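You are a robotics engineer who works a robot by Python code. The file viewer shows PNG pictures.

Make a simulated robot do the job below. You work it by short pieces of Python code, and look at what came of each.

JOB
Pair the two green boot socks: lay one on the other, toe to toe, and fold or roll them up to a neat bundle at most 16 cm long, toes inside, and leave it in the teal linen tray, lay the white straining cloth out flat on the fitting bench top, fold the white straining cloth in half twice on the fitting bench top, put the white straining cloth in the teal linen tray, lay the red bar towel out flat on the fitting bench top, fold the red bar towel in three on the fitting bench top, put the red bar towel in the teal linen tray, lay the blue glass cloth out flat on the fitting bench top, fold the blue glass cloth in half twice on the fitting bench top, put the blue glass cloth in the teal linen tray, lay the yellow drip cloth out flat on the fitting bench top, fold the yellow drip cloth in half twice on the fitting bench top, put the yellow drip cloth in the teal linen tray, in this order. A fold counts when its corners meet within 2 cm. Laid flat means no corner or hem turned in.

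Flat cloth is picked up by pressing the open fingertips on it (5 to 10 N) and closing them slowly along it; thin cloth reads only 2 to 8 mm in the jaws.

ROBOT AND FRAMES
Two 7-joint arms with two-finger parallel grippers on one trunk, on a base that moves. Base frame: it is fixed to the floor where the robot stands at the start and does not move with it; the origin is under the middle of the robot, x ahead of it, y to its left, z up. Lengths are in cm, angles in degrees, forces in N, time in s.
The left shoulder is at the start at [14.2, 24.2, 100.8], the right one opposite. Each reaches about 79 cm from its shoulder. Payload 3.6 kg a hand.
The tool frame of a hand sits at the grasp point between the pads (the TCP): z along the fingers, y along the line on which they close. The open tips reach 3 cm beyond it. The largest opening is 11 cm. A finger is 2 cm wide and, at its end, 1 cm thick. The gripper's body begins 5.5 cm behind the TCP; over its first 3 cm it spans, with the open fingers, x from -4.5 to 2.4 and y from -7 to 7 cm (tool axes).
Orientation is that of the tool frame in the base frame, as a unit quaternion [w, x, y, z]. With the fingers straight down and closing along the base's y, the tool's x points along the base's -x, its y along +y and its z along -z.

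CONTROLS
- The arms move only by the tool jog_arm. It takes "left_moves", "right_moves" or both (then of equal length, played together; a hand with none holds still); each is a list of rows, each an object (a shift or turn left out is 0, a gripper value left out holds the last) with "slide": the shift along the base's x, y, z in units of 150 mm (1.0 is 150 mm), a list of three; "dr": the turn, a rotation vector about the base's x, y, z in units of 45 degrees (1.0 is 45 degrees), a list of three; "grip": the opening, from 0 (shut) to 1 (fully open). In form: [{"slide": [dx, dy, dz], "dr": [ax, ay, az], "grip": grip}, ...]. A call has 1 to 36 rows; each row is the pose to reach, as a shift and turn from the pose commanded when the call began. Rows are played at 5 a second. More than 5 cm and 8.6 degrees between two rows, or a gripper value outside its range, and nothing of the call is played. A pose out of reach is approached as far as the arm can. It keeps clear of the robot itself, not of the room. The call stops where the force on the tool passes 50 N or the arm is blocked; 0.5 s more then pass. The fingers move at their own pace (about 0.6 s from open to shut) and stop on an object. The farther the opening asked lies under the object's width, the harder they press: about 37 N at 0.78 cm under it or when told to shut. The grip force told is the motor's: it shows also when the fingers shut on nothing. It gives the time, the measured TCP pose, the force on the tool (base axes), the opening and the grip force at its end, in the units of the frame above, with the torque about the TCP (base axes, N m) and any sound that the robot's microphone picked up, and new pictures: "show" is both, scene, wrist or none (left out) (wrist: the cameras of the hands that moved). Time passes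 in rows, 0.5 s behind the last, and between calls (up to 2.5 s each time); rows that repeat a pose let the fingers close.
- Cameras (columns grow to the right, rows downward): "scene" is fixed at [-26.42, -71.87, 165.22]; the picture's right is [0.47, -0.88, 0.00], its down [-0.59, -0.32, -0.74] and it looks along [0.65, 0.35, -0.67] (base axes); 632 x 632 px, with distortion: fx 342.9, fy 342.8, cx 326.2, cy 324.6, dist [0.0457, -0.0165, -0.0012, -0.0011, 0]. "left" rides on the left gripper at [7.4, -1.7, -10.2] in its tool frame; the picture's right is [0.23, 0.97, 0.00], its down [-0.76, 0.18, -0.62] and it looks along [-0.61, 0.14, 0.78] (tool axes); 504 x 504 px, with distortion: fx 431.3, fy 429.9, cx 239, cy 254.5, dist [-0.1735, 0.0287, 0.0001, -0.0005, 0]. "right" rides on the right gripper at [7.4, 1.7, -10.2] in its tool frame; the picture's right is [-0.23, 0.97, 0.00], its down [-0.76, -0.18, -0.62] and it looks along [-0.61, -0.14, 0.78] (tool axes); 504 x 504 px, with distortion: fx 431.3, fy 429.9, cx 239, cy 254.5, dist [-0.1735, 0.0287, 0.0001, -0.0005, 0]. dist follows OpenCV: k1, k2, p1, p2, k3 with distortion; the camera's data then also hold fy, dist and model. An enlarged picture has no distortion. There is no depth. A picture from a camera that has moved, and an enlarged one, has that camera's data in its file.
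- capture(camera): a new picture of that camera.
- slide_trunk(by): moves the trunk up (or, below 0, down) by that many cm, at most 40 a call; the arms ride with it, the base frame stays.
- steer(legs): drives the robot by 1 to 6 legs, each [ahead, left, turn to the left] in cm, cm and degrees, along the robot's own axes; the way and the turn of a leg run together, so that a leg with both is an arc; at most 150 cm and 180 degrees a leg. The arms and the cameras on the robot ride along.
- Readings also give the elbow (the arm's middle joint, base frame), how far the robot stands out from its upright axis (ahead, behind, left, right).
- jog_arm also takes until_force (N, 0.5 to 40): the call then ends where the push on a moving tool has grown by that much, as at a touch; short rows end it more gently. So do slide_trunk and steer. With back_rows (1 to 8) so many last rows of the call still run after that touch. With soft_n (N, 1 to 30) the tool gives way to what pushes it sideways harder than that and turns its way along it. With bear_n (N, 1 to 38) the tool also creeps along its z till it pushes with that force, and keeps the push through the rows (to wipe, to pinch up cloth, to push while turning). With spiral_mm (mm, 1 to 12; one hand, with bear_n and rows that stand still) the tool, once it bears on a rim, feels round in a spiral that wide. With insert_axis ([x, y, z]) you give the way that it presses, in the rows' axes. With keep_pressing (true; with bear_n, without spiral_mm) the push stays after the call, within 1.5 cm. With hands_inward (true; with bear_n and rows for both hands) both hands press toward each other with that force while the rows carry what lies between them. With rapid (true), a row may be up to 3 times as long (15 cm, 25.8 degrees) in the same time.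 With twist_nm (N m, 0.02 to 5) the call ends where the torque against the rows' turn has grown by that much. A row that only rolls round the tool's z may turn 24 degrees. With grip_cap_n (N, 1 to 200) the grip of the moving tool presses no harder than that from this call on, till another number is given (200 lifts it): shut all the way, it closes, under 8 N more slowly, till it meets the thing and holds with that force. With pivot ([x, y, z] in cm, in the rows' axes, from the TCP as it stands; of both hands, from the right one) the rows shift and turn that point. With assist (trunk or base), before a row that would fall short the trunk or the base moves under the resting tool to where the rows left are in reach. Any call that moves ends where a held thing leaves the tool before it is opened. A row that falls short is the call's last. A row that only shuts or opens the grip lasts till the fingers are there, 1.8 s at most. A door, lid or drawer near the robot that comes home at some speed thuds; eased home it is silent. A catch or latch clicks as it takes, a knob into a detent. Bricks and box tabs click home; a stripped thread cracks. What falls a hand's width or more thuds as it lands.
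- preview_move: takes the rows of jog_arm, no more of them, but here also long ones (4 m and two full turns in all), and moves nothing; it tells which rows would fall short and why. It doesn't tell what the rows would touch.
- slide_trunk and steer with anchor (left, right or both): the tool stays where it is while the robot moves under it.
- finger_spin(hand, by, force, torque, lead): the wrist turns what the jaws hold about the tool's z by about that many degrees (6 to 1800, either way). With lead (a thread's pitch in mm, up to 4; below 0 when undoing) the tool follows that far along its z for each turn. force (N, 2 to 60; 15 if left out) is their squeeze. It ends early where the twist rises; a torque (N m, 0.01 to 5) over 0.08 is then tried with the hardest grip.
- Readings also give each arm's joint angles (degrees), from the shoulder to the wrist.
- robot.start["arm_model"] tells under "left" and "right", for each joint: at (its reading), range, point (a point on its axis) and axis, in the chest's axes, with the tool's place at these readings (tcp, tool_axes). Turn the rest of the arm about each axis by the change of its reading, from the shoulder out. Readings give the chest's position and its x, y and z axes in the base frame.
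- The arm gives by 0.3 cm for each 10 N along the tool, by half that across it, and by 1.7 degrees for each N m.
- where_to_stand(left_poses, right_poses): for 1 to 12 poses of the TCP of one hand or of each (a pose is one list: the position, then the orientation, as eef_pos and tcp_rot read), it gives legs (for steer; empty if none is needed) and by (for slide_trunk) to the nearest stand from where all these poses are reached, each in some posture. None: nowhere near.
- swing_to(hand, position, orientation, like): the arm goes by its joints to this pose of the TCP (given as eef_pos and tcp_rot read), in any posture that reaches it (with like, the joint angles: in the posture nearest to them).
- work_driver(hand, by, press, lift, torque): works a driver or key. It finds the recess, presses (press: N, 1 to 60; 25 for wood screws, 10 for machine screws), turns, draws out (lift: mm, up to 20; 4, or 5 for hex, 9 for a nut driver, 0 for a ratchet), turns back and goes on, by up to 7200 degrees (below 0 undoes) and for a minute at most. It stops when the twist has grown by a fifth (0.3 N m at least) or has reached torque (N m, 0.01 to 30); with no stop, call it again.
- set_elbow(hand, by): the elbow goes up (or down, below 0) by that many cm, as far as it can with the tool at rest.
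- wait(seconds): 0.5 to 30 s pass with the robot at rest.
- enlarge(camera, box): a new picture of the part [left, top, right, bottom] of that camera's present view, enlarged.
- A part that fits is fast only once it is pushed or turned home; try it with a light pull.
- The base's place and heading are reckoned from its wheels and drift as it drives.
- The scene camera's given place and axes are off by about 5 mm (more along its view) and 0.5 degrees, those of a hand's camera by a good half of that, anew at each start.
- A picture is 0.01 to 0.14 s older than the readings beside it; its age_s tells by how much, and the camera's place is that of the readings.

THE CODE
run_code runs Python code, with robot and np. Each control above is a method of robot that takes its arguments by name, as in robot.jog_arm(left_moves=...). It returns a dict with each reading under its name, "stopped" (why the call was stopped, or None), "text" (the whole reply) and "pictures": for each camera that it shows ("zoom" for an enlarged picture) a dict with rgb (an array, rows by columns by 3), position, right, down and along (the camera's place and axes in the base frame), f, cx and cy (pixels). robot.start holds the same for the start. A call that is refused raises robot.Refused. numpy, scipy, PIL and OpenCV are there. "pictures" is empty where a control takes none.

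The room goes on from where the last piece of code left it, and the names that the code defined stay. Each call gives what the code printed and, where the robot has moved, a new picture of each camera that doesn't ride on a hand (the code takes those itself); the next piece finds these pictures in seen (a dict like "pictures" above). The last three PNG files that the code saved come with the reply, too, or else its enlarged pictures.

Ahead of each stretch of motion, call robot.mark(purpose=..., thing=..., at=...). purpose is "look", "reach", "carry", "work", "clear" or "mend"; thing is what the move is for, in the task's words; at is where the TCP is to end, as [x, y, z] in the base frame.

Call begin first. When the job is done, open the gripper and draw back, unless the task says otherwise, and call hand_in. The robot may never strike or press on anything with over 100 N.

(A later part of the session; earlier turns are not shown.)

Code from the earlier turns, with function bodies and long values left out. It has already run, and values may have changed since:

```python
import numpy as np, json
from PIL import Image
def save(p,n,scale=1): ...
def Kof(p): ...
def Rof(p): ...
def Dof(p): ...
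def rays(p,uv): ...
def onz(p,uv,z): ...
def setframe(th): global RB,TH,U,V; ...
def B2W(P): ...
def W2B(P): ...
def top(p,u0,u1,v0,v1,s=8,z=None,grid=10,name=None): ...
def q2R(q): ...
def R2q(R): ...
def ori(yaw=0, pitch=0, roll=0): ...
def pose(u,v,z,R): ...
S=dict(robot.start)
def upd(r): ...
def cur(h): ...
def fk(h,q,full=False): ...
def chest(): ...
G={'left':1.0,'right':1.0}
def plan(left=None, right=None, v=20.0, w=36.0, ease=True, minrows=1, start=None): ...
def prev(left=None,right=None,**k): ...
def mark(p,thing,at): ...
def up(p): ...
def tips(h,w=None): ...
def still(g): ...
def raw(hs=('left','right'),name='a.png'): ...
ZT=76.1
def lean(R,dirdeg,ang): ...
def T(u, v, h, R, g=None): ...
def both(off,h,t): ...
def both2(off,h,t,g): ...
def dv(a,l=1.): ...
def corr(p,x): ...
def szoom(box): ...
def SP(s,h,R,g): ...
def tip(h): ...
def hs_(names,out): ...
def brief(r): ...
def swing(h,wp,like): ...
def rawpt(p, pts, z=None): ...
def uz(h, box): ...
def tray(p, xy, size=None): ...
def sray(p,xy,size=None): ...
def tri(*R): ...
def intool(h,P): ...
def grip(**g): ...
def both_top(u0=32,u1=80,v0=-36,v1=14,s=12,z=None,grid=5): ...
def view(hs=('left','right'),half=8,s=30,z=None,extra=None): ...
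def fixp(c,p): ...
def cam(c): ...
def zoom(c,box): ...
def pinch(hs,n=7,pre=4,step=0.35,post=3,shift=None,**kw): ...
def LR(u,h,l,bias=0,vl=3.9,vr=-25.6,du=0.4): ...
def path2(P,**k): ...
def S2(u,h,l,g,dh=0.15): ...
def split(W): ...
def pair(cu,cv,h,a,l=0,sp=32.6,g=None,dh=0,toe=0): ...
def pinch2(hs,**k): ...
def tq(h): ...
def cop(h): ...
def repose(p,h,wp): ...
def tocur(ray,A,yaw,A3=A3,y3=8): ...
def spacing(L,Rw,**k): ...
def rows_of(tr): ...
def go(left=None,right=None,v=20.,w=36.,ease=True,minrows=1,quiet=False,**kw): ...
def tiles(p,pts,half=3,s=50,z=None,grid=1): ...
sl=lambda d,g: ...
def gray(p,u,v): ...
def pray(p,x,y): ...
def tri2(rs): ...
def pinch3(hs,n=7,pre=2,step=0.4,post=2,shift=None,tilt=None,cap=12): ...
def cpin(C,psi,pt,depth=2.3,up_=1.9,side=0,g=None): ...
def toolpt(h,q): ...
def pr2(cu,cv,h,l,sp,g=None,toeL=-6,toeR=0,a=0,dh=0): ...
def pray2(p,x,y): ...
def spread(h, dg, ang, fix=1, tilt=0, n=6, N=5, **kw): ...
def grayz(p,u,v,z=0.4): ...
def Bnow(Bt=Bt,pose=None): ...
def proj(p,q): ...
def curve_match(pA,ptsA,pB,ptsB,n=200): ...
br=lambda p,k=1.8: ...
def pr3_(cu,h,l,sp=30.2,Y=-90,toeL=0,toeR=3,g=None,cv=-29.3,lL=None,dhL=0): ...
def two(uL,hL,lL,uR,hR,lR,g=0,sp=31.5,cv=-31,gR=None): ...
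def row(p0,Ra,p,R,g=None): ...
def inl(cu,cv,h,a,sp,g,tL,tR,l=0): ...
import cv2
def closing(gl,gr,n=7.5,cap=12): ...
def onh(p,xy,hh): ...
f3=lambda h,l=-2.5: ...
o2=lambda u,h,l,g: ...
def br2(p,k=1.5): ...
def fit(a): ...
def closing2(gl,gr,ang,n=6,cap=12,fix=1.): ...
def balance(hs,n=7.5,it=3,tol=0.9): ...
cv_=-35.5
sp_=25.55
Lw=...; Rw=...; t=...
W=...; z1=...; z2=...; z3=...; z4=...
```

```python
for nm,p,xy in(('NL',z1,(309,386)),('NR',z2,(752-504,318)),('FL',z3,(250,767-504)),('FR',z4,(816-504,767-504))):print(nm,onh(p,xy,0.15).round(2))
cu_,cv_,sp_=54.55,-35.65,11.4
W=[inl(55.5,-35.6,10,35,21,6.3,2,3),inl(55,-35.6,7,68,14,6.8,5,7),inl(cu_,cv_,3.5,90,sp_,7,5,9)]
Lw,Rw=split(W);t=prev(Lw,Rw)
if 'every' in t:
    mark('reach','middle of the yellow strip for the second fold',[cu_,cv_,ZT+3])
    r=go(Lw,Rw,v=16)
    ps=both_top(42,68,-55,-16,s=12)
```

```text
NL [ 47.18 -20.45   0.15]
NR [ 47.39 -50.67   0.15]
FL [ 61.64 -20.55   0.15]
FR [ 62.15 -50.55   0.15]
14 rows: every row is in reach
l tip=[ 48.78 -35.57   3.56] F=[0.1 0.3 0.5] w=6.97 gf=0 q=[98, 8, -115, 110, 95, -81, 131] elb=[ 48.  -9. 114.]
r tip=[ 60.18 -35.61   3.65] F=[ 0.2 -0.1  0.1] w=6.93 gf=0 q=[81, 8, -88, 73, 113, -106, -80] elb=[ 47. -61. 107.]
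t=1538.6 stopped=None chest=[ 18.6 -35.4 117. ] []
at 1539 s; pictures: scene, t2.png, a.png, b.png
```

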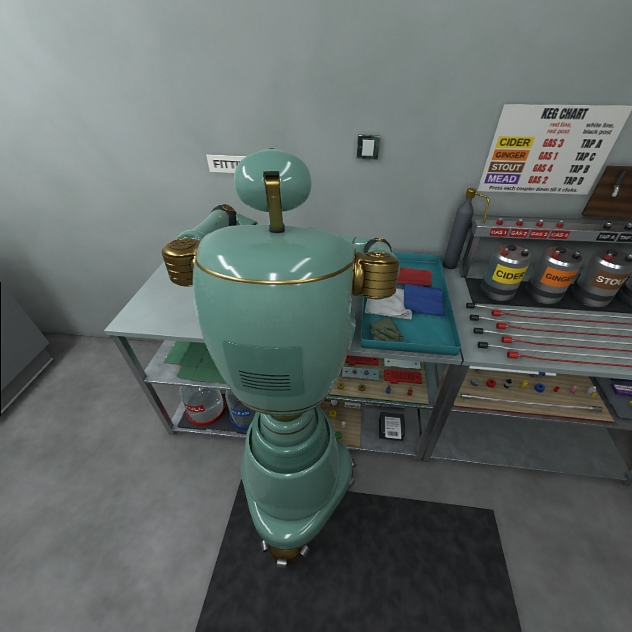

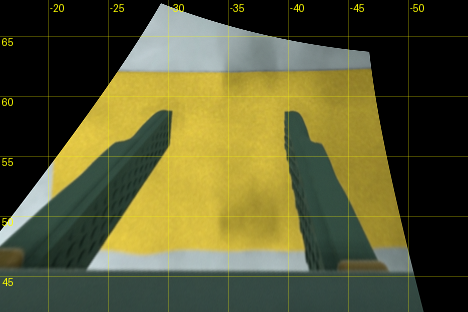

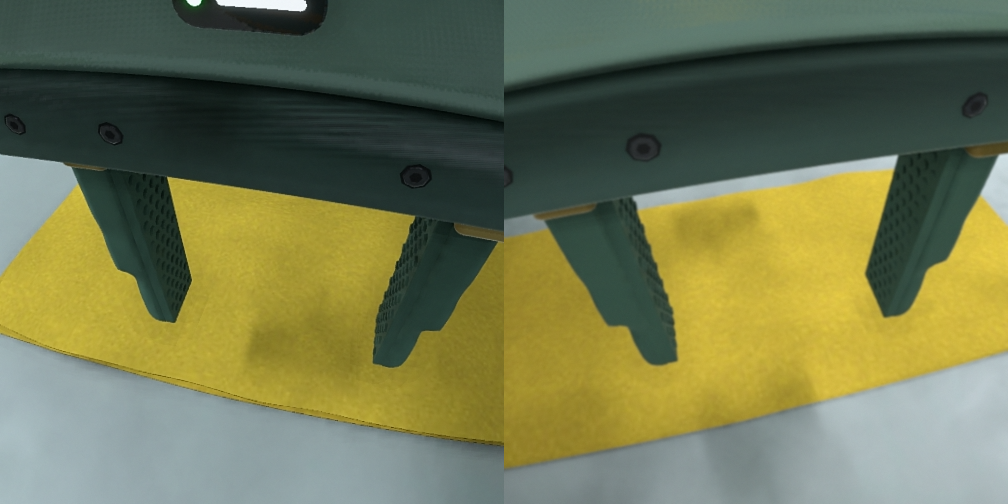

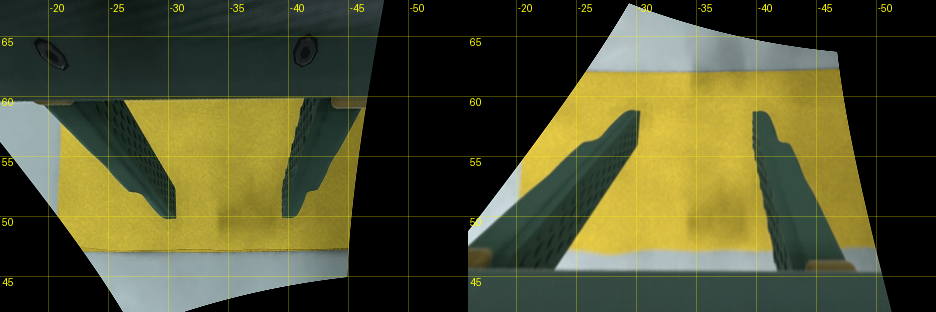

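```python
cu_,sp_=54.7,11.45
r=go(*split([inl(cu_,-35.7,0.6,90,sp_,7,5,9)]),v=8,quiet=True)
r=upd(robot.jog_arm(left_moves=[still(G['left'])]*6,right_moves=[still(G['right'])]*6,bear_n=8))
balance(('left','right'),n=8,it=3,tol=0.8);brief(S)
ps=view(half=8)
```

```text
{'left': 0.31, 'right': 3.36}
{'left': 1.19, 'right': -2.5}
{'left': -1.15, 'right': -0.09}
{'left': (0.75, 8.8), 'right': (-0.12, 7.6)}
l tip=[ 48.98 -35.59   0.13] F=[ 1.3 -0.1  8.9] w=6.97 gf=0 q=[93, 7, -117, 106, 90, -80, 129] elb=[ 47. -10. 112.]
r tip=[ 60.49 -35.61   0.1 ] F=[1.4 0.3 7.5] w=6.94 gf=0 q=[77, 7, -88, 70, 107, -102, -84] elb=[ 46. -60. 105.]
t=1544.8 stopped=None chest=[ 18.5 -35.3 116.9] ['left_mean force: [0.99, 0.63, 7.73]', 'right_mean force: [-0.23, 0.08, 8.31]']
at 1545 s; pictures: scene, t.png, a.png, b.png
```

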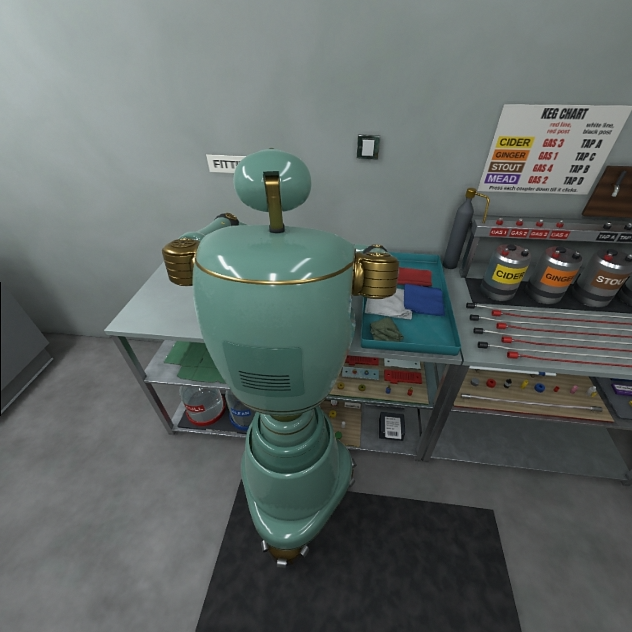

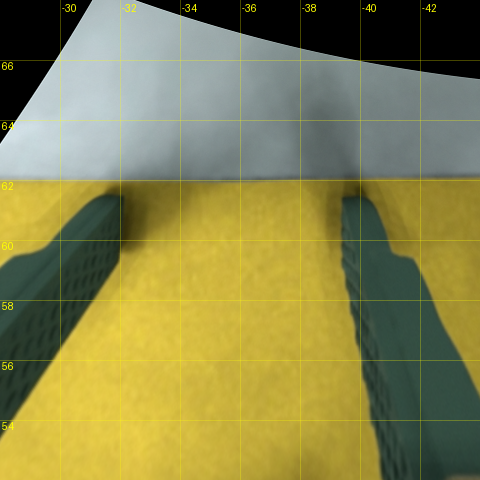

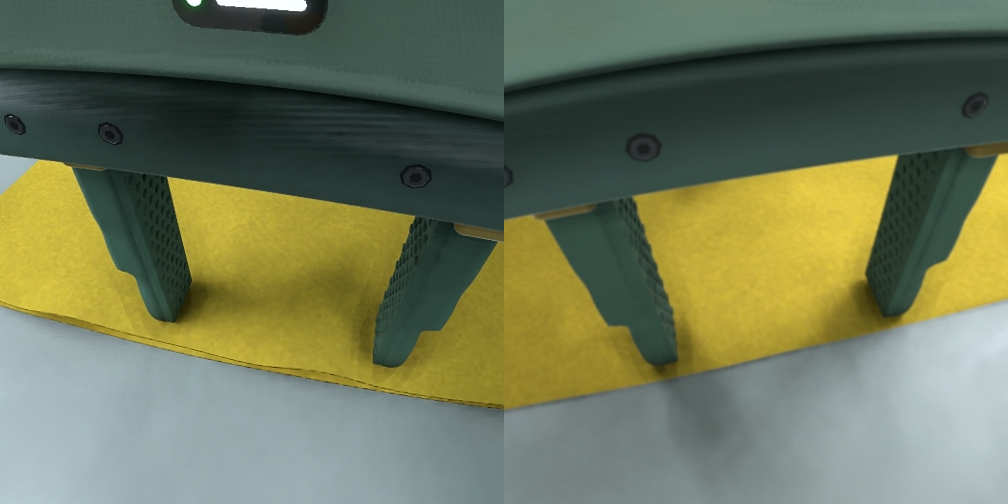

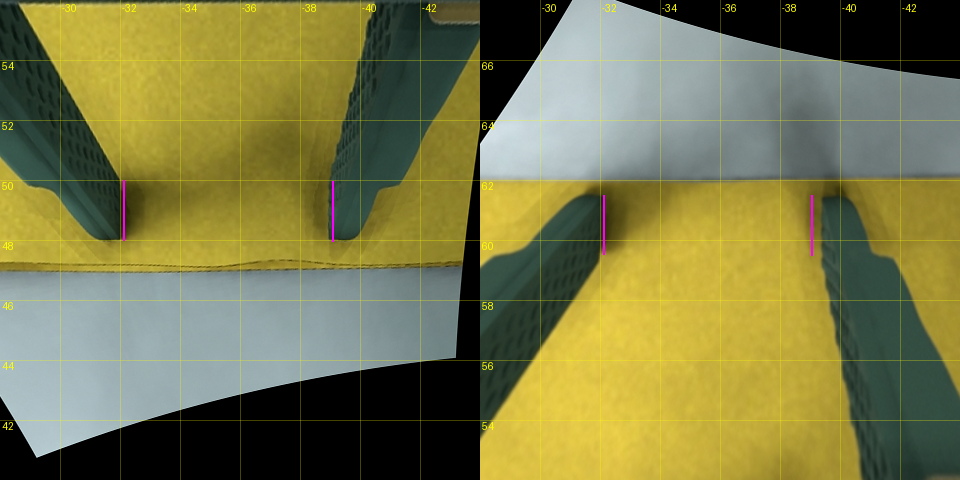

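```python
ref=dict(ps)
mark('work','second fold of the yellow drip cloth',[54.7,-35.6,ZT+3])
gr=[6.6,6.2,5.8,5.4,5.0,4.6,4.2,3.8,3.4]
gl=[7.0,7.0,7.0,7.0,7.0,6.6,6.2,5.8,5.4]
r=closing(gl,gr,n=8);print(cop('left'),cop('right'))
ps=view(half=8)
zl=uz('left',[150,250,410,460]);zr=uz('right',[150,230,410,440])
Image.fromarray(np.hstack([br2(zl,1.2),br2(zr,1.2)])).save('c.png')
```

```text
l tip=[ 48.95 -35.59   0.14] F=[ 1.2 -0.5  6.5] w=5.38 gf=0 q=[93, 7, -117, 106, 90, -80, 129] elb=[ 47. -10. 112.]
r tip=[ 60.62 -35.7    0.12] F=[ 1.3 -1.   8.5] w=3.37 gf=0 q=[77, 7, -88, 69, 107, -102, -85] elb=[ 46. -60. 105.]
t=1549.4 stopped=None chest=[ 18.5 -35.3 116.9] []
(1.24, 6.4) (-0.81, 8.6)
at 1549 s; pictures: scene, a.png, b.png, c.png
```

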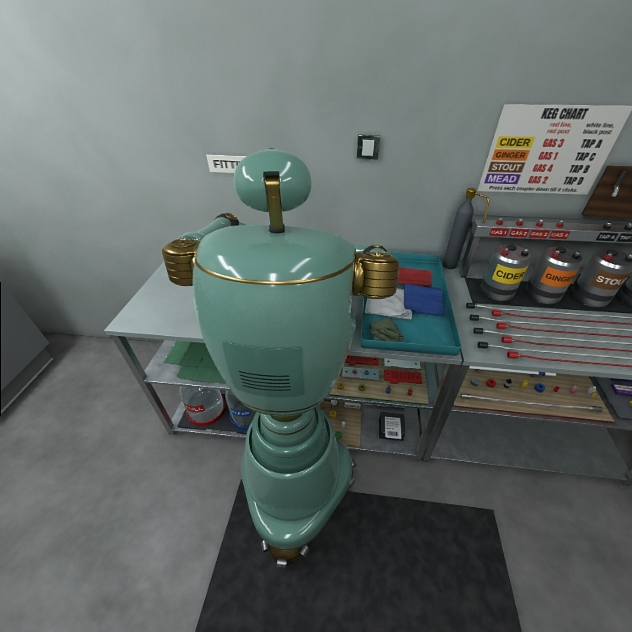

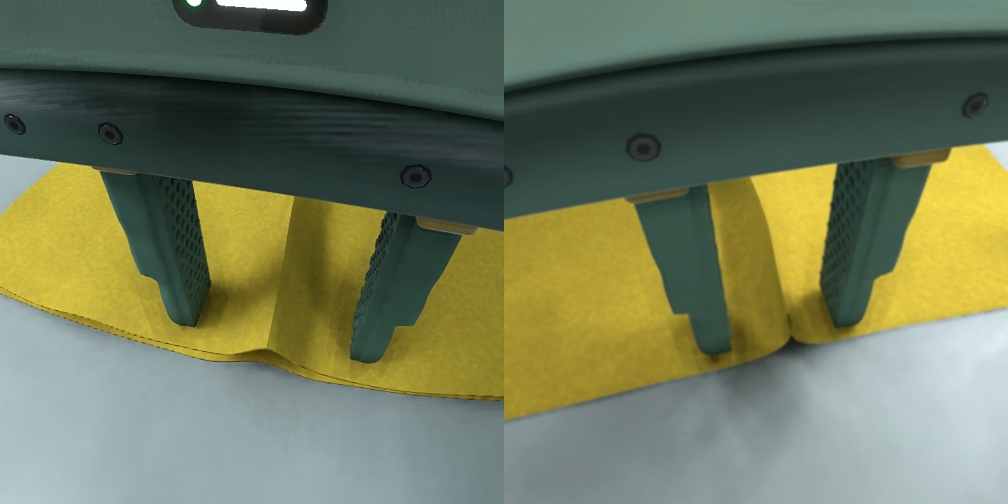

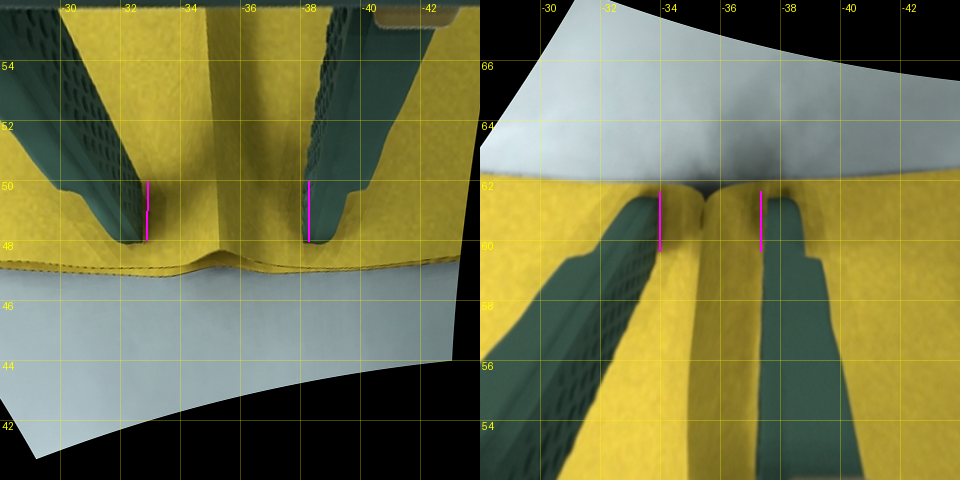

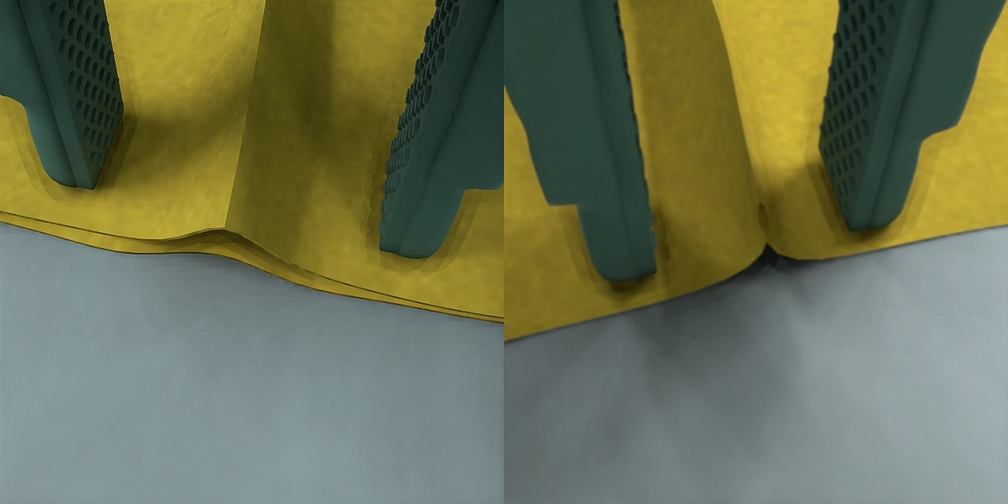

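```python
gr=[3.0,2.6,2.2,1.8,1.4]
gl=[5.0,4.6,4.2,3.8,3.4]
r=closing(gl,gr,n=8);print(cop('left'),cop('right'))
ps=view(half=8)
zl=uz('left',[170,260,380,440]);zr=uz('right',[170,230,380,410])
Image.fromarray(np.hstack([fit(br2(zl,1.2)),fit(br2(zr,1.2))])).save('c.png')
```

```text
l tip=[ 48.86 -35.61   0.16] F=[ 2.4  0.4 10. ] w=3.39 gf=2 q=[93, 7, -117, 106, 90, -80, 130] elb=[ 47. -10. 112.]
r tip=[ 60.65 -35.74   0.14] F=[-2.3 -1.  10. ] w=1.36 gf=2 q=[77, 6, -88, 68, 107, -102, -85] elb=[ 46. -60. 105.]
t=1556.3 stopped=None chest=[ 18.4 -35.3 116.9] []
(1.04, 9.7) (-0.03, 9.5)
at 1556 s; pictures: scene, a.png, b.png, c.png
```

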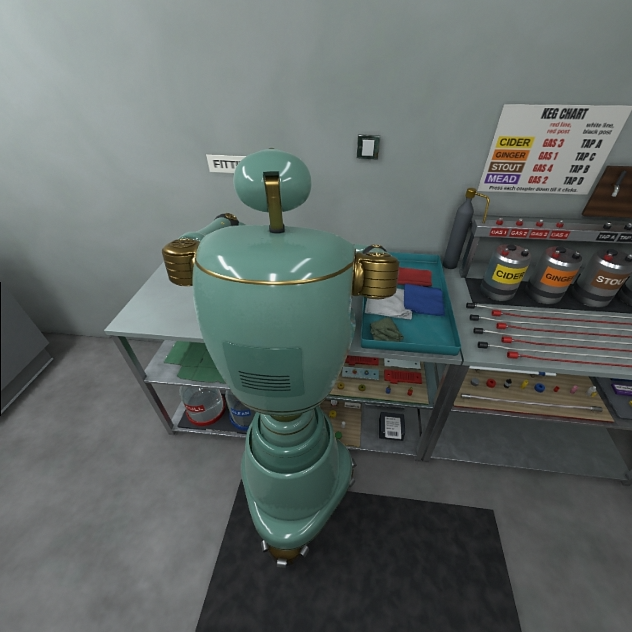

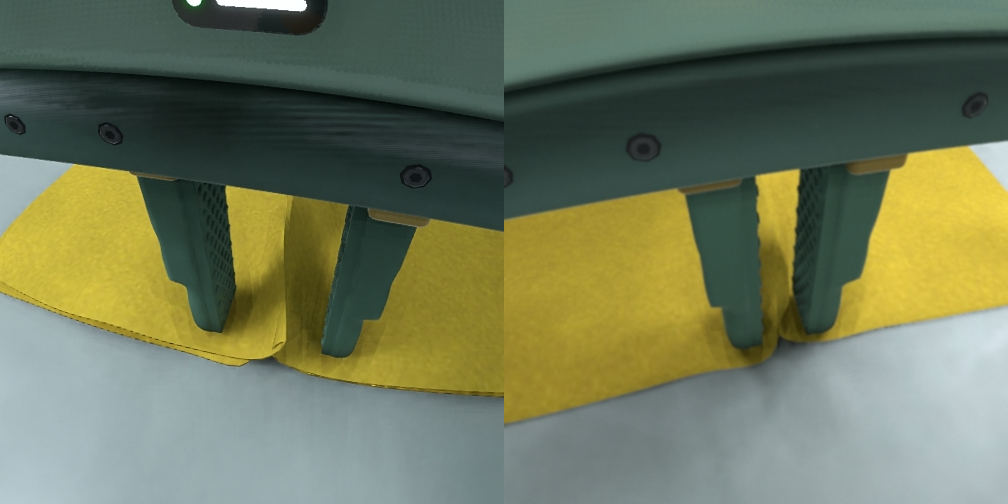

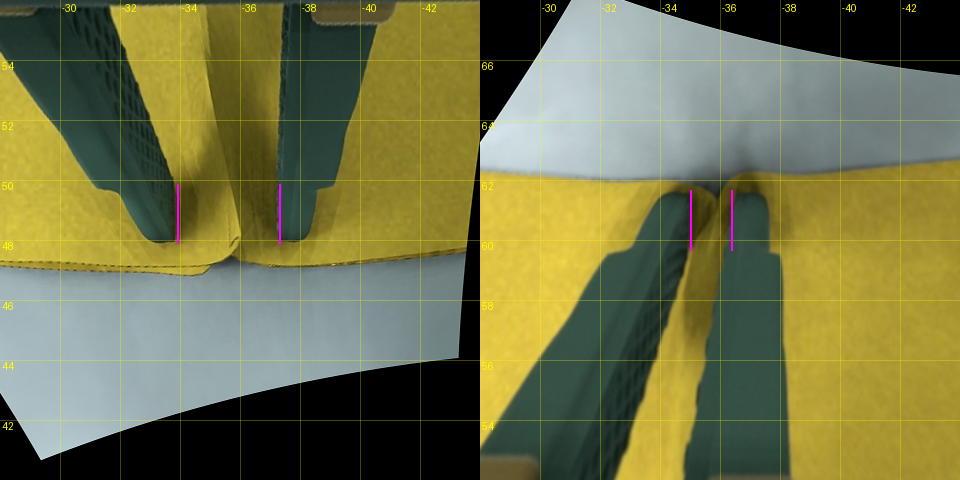

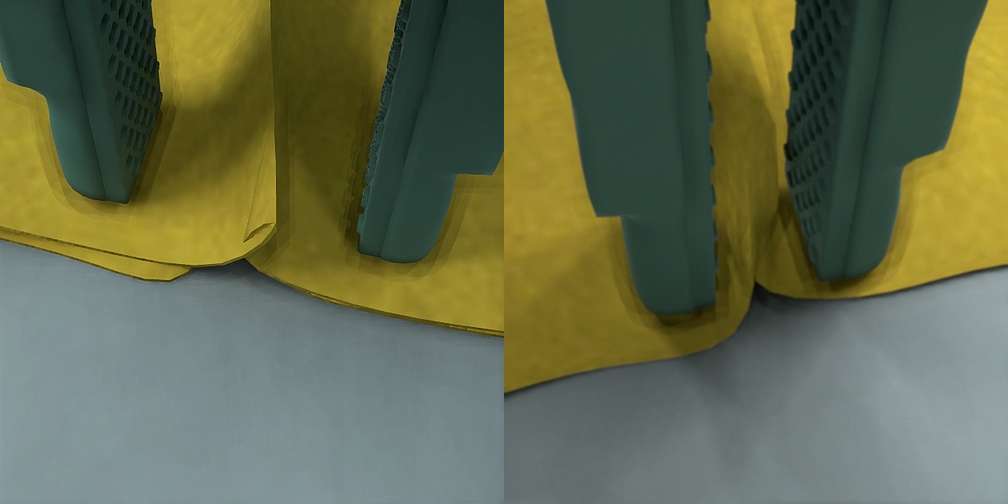

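```python
z=uz('left',[225,305,315,395]);im=cv2.resize(up(z),(900,900),interpolation=cv2.INTER_CUBIC).astype(float)
Image.fromarray(np.clip(im*1.7-30,0,255).astype('u1')).save('a.png')
def ends(p_l,p_r):
    o=[]
    for p in(p_l,p_r):
        im=top(p,44,66,-56,-16,s=20,z=ZT+0.15).astype(float);m=(im[...,0]-im[...,2]>70)
        row_=[]
        for u in(50,54,58,61):
            i=int((66-u)*20);j=np.where(m[i])[0];row_.append((u,round(-16-j.min()/20,2),round(-16-j.max()/20,2)) if len(j) else None)
        o.append(row_)
    return o
print(ends(ref['left'],ref['right']));print(ends(ps['left'],ps['right']))
```

```text
[[(50, np.float64(-23.05), np.float64(-43.65)), (54, np.float64(-21.25), np.float64(-44.2)), None, None], [None, (54, np.float64(-21.3), np.float64(-46.8)), (58, np.float64(-24.3), np.float64(-45.95)), (61, np.float64(-26.5), np.float64(-45.4))]]
[[(50, np.float64(-23.15), np.float64(-43.7)), (54, np.float64(-23.45), np.float64(-44.25)), None, None], [None, (54, np.float64(-22.7), np.float64(-46.9)), (58, np.float64(-24.25), np.float64(-46.05)), (61, np.float64(-26.45), np.float64(-45.45))]]
at 1556 s; pictures: a.png
```

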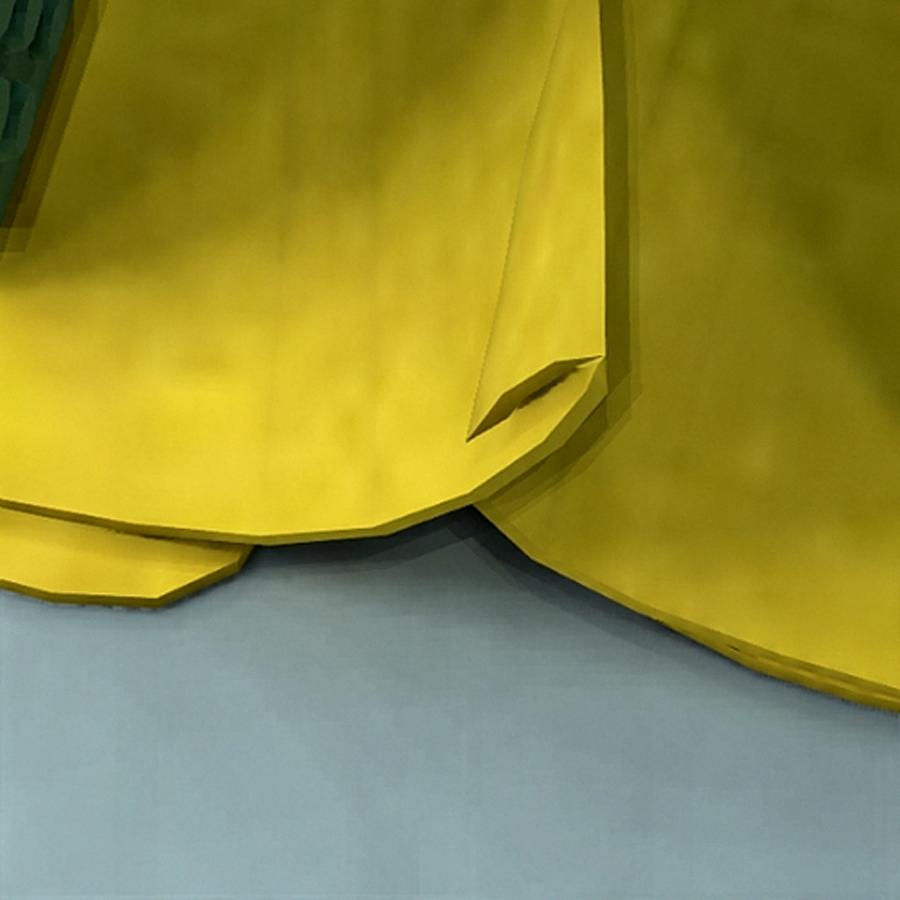

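```python
ps=view(half=7,s=36)
print(tip('left'),tip('right'),G,cop('left'),cop('right'))
uz('left',[130,130,390,390])
```

```text
[ 48.86 -35.61   0.16] [ 60.65 -35.74   0.14] {'left': 0.3090909090909091, 'right': 0.12727272727272726} (1.04, 9.7) (-0.03, 9.5)
at 1556 s; pictures: t.png, a.png, b.png
```

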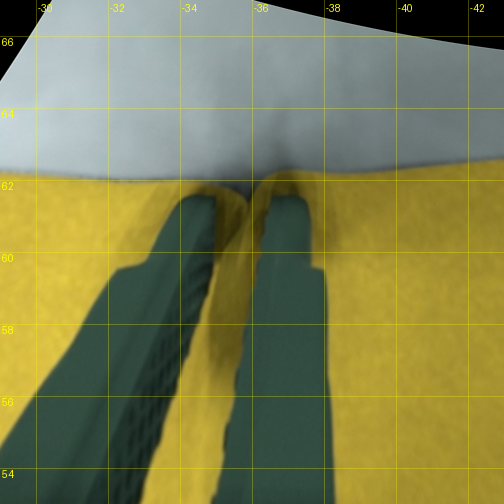

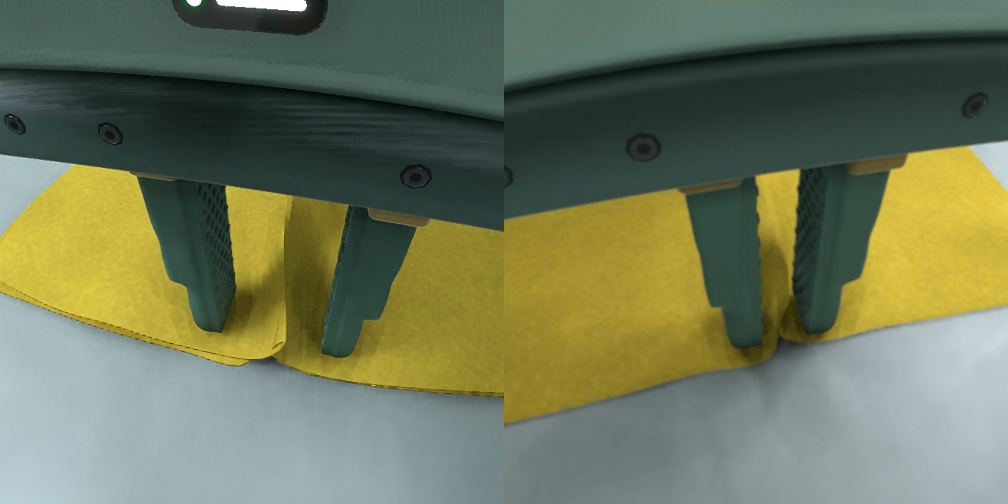

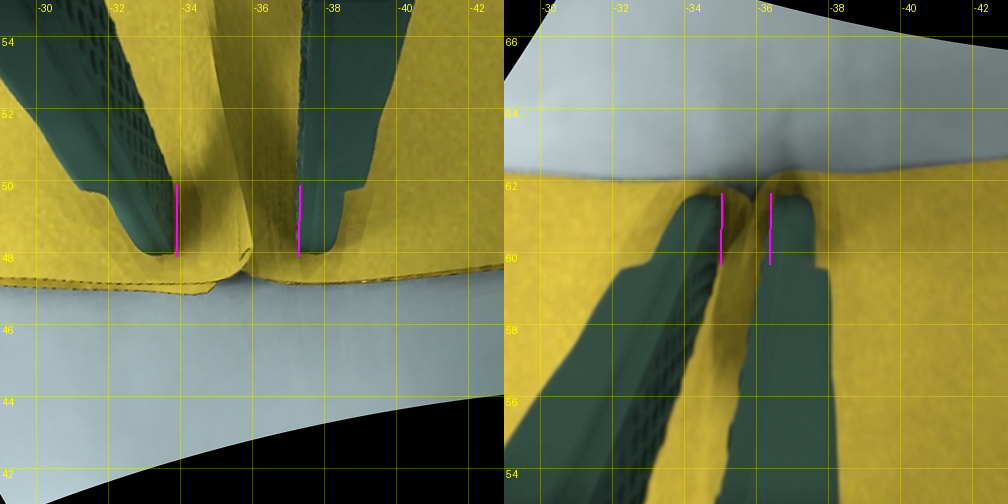

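```python
z=uz('left',[215,295,325,405])
```

```text
at 1556 s; pictures: 2003_zoom.png
```

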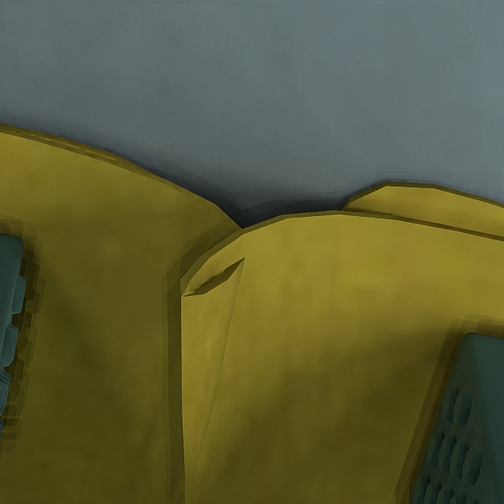

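```python
mark('work','yellow drip cloth',[48.9,-35.6,ZT+3.1])
r=closing([3.0,2.6,2.2,1.8,1.4,1.4],[1.4]*6,n=7)
ps=view(half=7,s=36)
z=uz('left',[205,285,335,415])
Image.fromarray(up(z)).save('c.png')
```

```text
l tip=[ 48.81 -35.57   0.15] F=[1.  0.3 6.6] w=1.39 gf=1 q=[93, 7, -117, 107, 90, -80, 129] elb=[ 47. -10. 112.]
r tip=[ 60.59 -35.55   0.15] F=[-2.8  0.   7.4] w=1.35 gf=0 q=[77, 6, -88, 68, 107, -103, -85] elb=[ 46. -60. 105.]
t=1559.0 stopped=None chest=[ 18.4 -35.3 116.9] []
at 1559 s; pictures: scene, a.png, b.png, c.png
```

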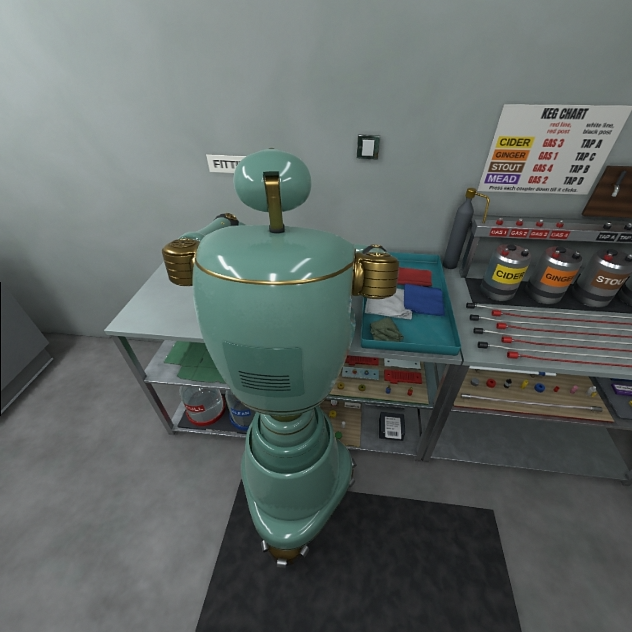

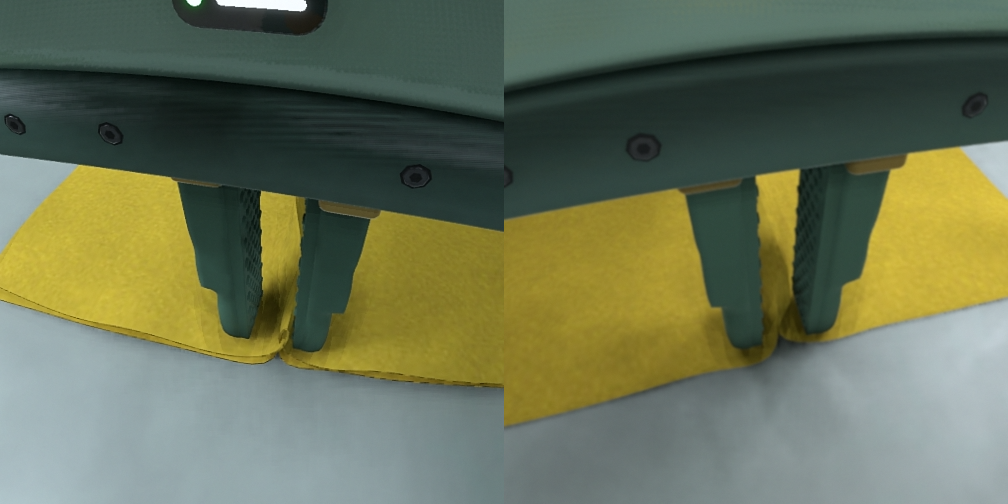

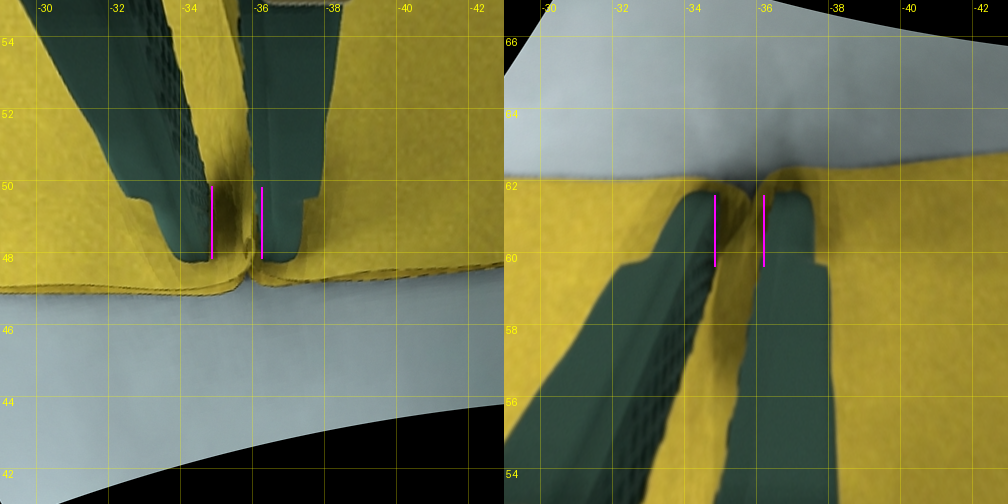

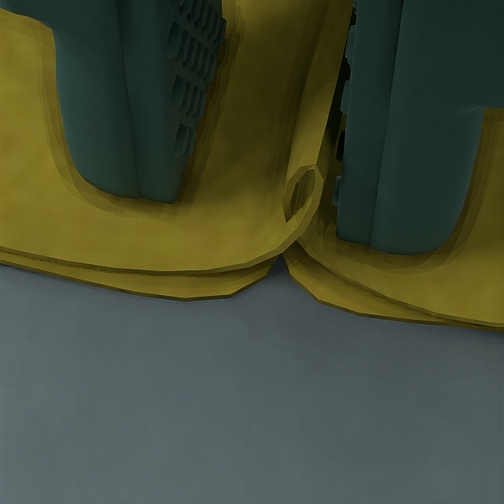

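```python
rows=[sl([0,0,0.1],1.0/11),sl([0,0,0.22],0.6/11),sl([0,0,0.32],0),sl([0,0,0.36],0),sl([0,0,0.36],0),sl([0,0,0.36],0),sl([0,0,0.36],0)]
r=upd(robot.jog_arm(left_moves=rows,right_moves=rows,grip_cap_n=14));G['left']=G['right']=0.;brief(r)
ps=view(half=7,s=36)
z=uz('left',[205,285,335,415])
Image.fromarray(up(z)).save('c.png')
```

```text
l tip=[ 48.8  -35.63   0.29] F=[2.6 0.  0.9] w=0.25 gf=16 q=[93, 7, -117, 107, 89, -80, 130] elb=[ 47. -10. 112.]
r tip=[ 60.69 -35.63   0.35] F=[-3.   0.4  0.5] w=0.27 gf=16 q=[77, 6, -88, 69, 107, -102, -84] elb=[ 46. -60. 105.]
t=1560.9 stopped=None chest=[ 18.5 -35.6 116.9] ['left_mean force: [2.67, 1.14, 0.89]', 'right_mean force: [-2.49, -0.93, 0.38]']
at 1561 s; pictures: scene, a.png, b.png, c.png
```

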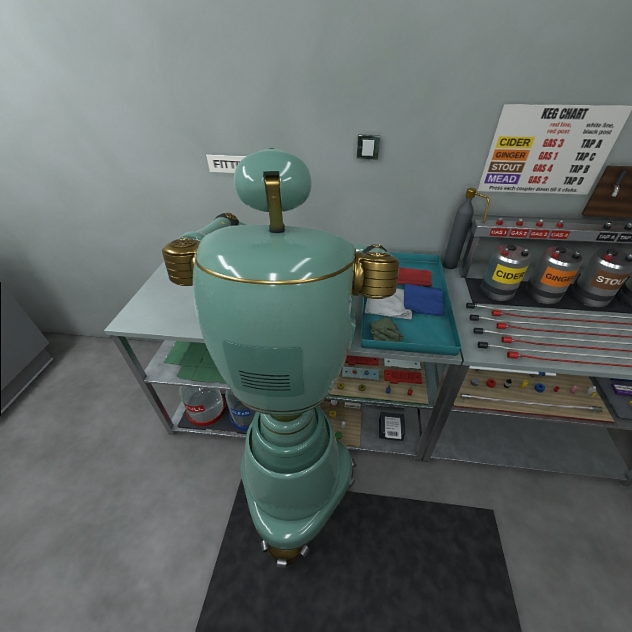

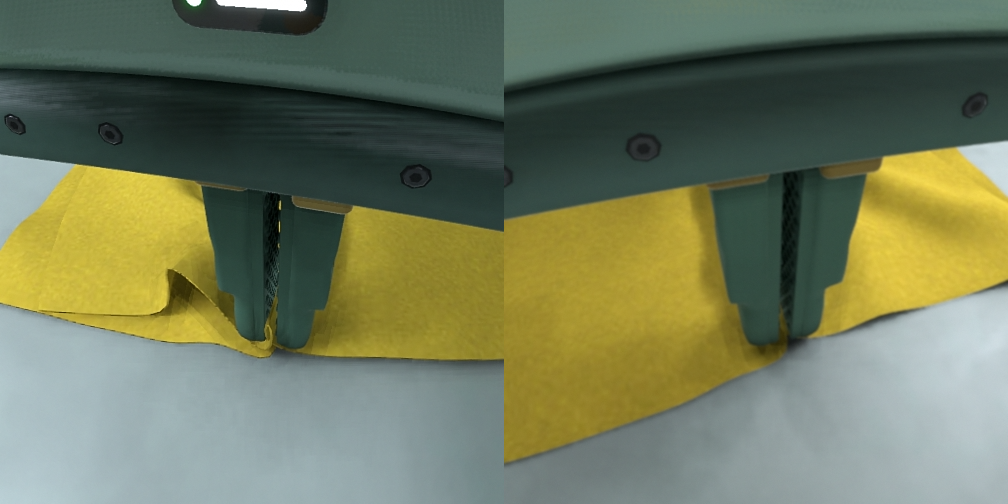

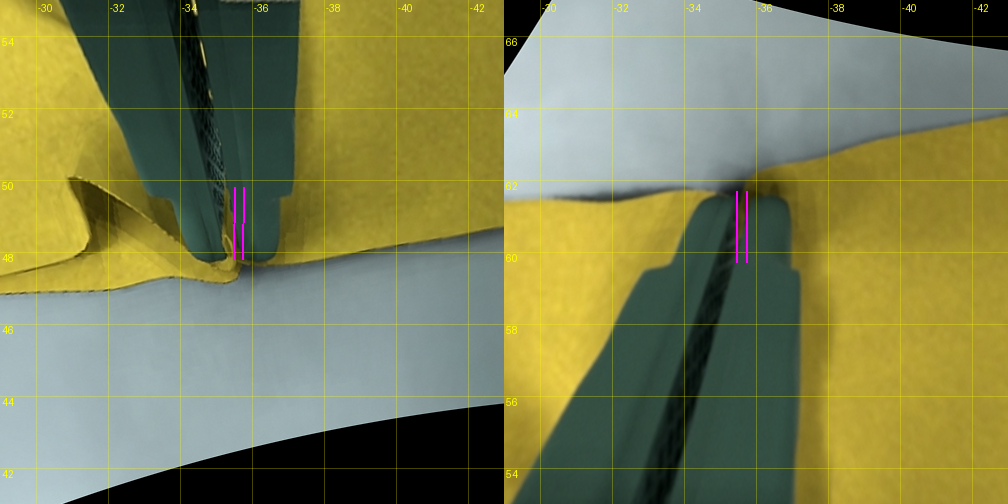

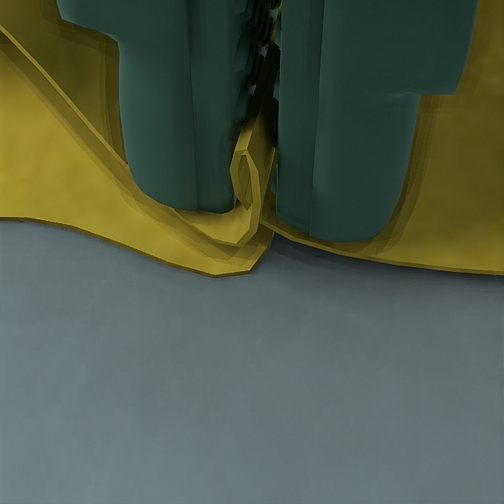

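```python
ps=both_top(42,68,-54,-18,s=18,grid=2)
z=uz('right',[205,270,335,400]);z2=uz('left',[130,240,330,440])
Image.fromarray(np.hstack([up(z2),up(z)])).save('c.png')
```

```text
at 1561 s; pictures: a.png, b.png, c.png
```

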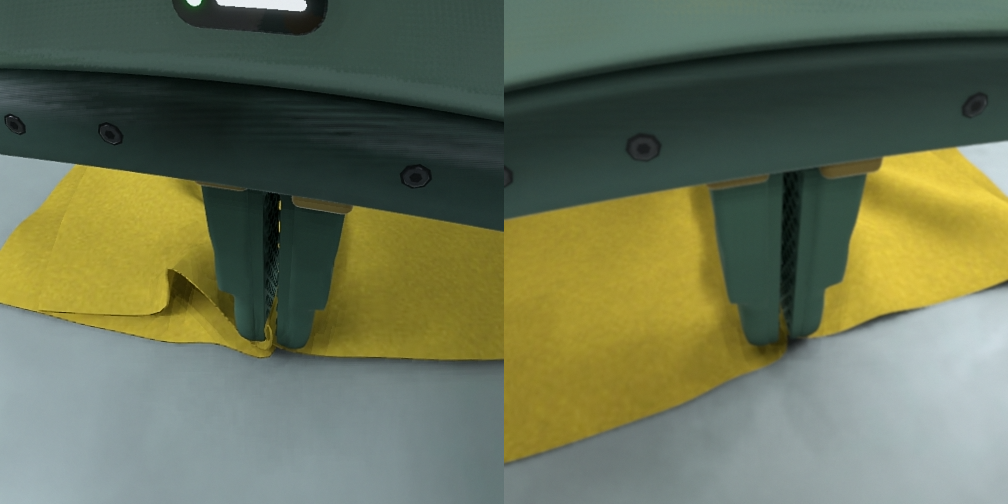

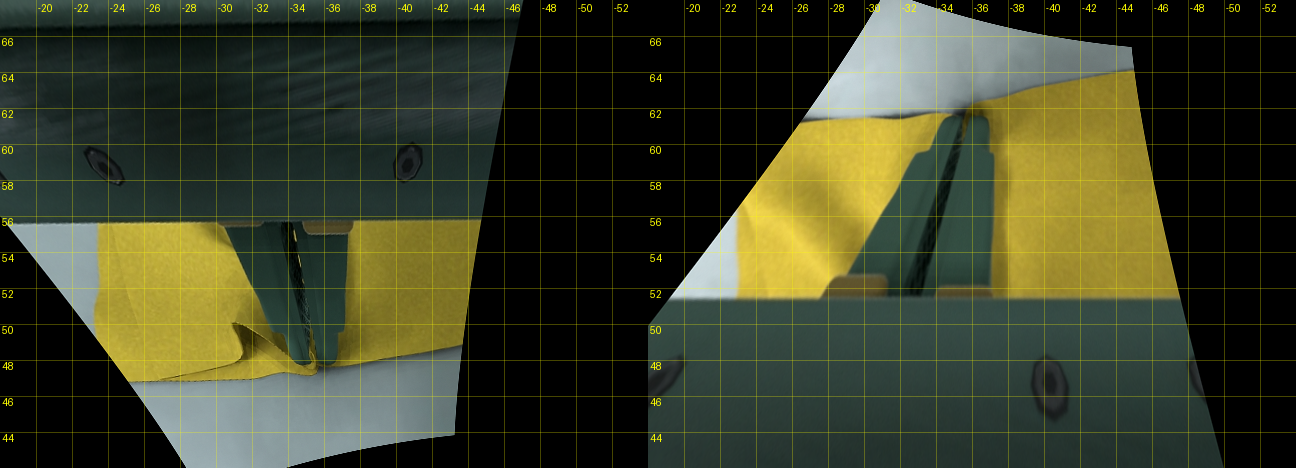

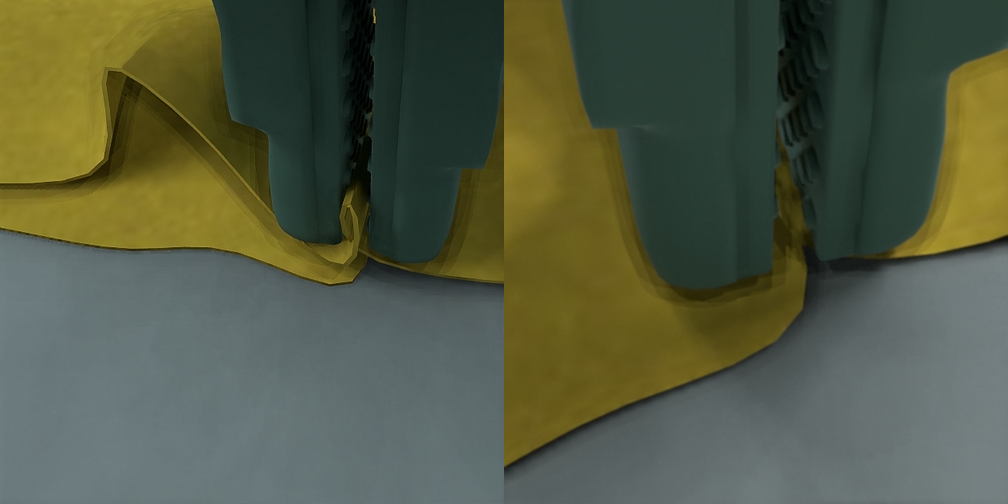

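```python
z=uz('left',[238,300,308,370]);I=up(z).astype(float)
I=np.clip((I/255)**0.7*1.35*255,0,255).astype(np.uint8)
Image.fromarray(I).resize((1008,1008),Image.LANCZOS).save('c.png')
z=uz('left',[280,280,504,504]);z2=uz('left',[0,150,200,350])
Image.fromarray(np.hstack([up(z2),up(z)])).save('a.png')
```

```text
at 1561 s; pictures: c.png, a.png
```

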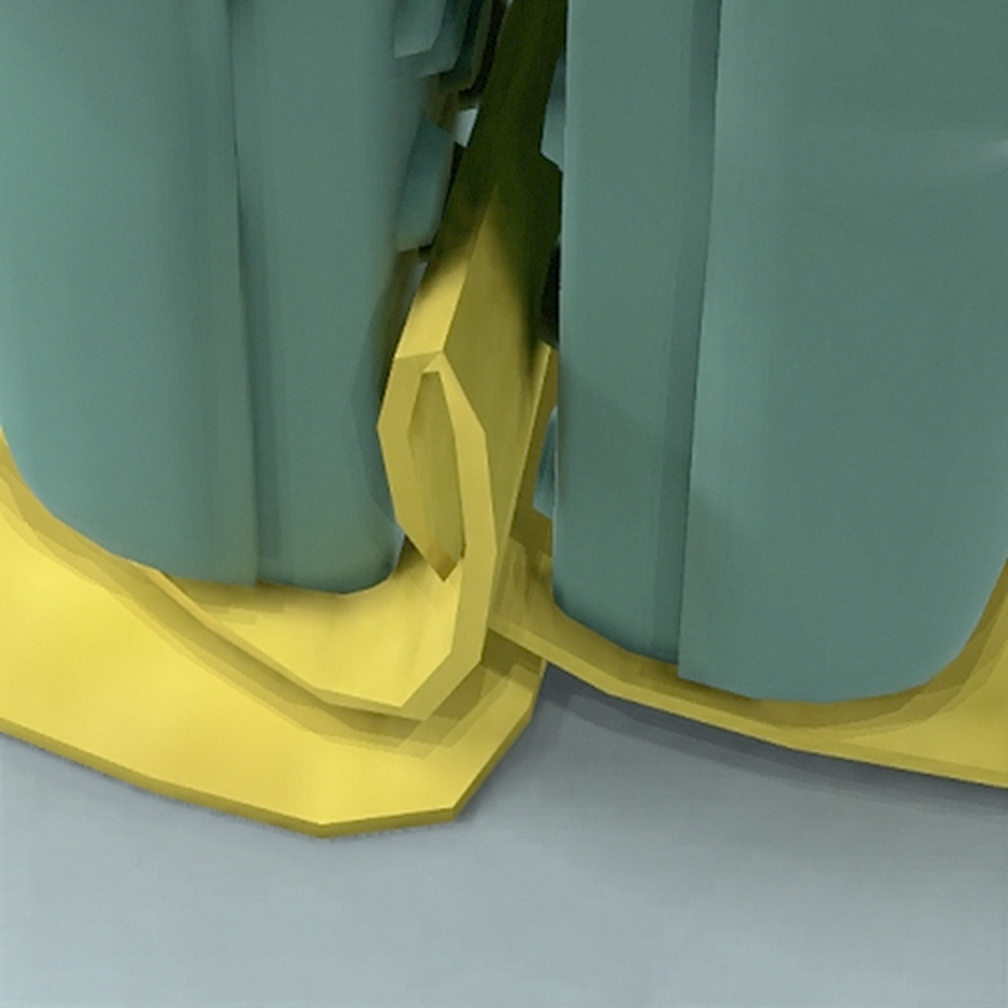

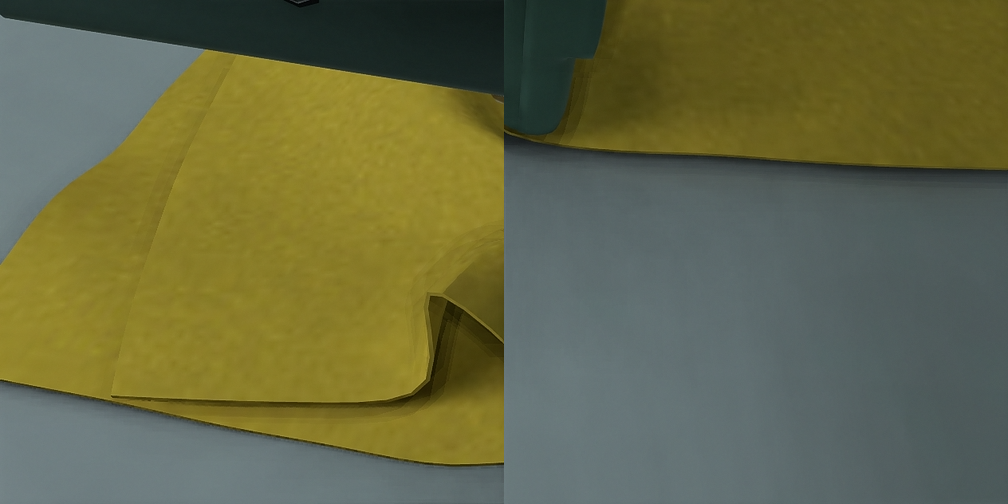

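```python
mark('mend','yellow drip cloth',[48.8,-35.6,ZT+3.1])
r=closing([0.8,0.8,0.8,1.2,1.6,2.0,2.4,2.8,3.2],[0.8,0.8,0.8,1.2,1.6,2.0,2.4,2.8,3.2],n=5)
ps=both_top(42,68,-54,-18,s=18,grid=2)
z=uz('right',[170,250,370,450]);z2=uz('left',[150,240,350,440])
Image.fromarray(np.hstack([up(z2),up(z)])).save('c.png')
```

```text
l tip=[ 48.53 -35.6    0.09] F=[ 1.  -1.4  3.9] w=3.21 gf=0 q=[93, 7, -117, 107, 90, -80, 131] elb=[ 47. -10. 112.]
r tip=[ 60.74 -35.66   0.11] F=[-0.7 -0.4  6.3] w=3.14 gf=0 q=[76, 6, -87, 68, 107, -103, -85] elb=[ 46. -60. 104.]
t=1582.3 stopped=None chest=[ 18.5 -35.4 116.9] []
at 1582 s; pictures: scene, a.png, b.png, c.png
```

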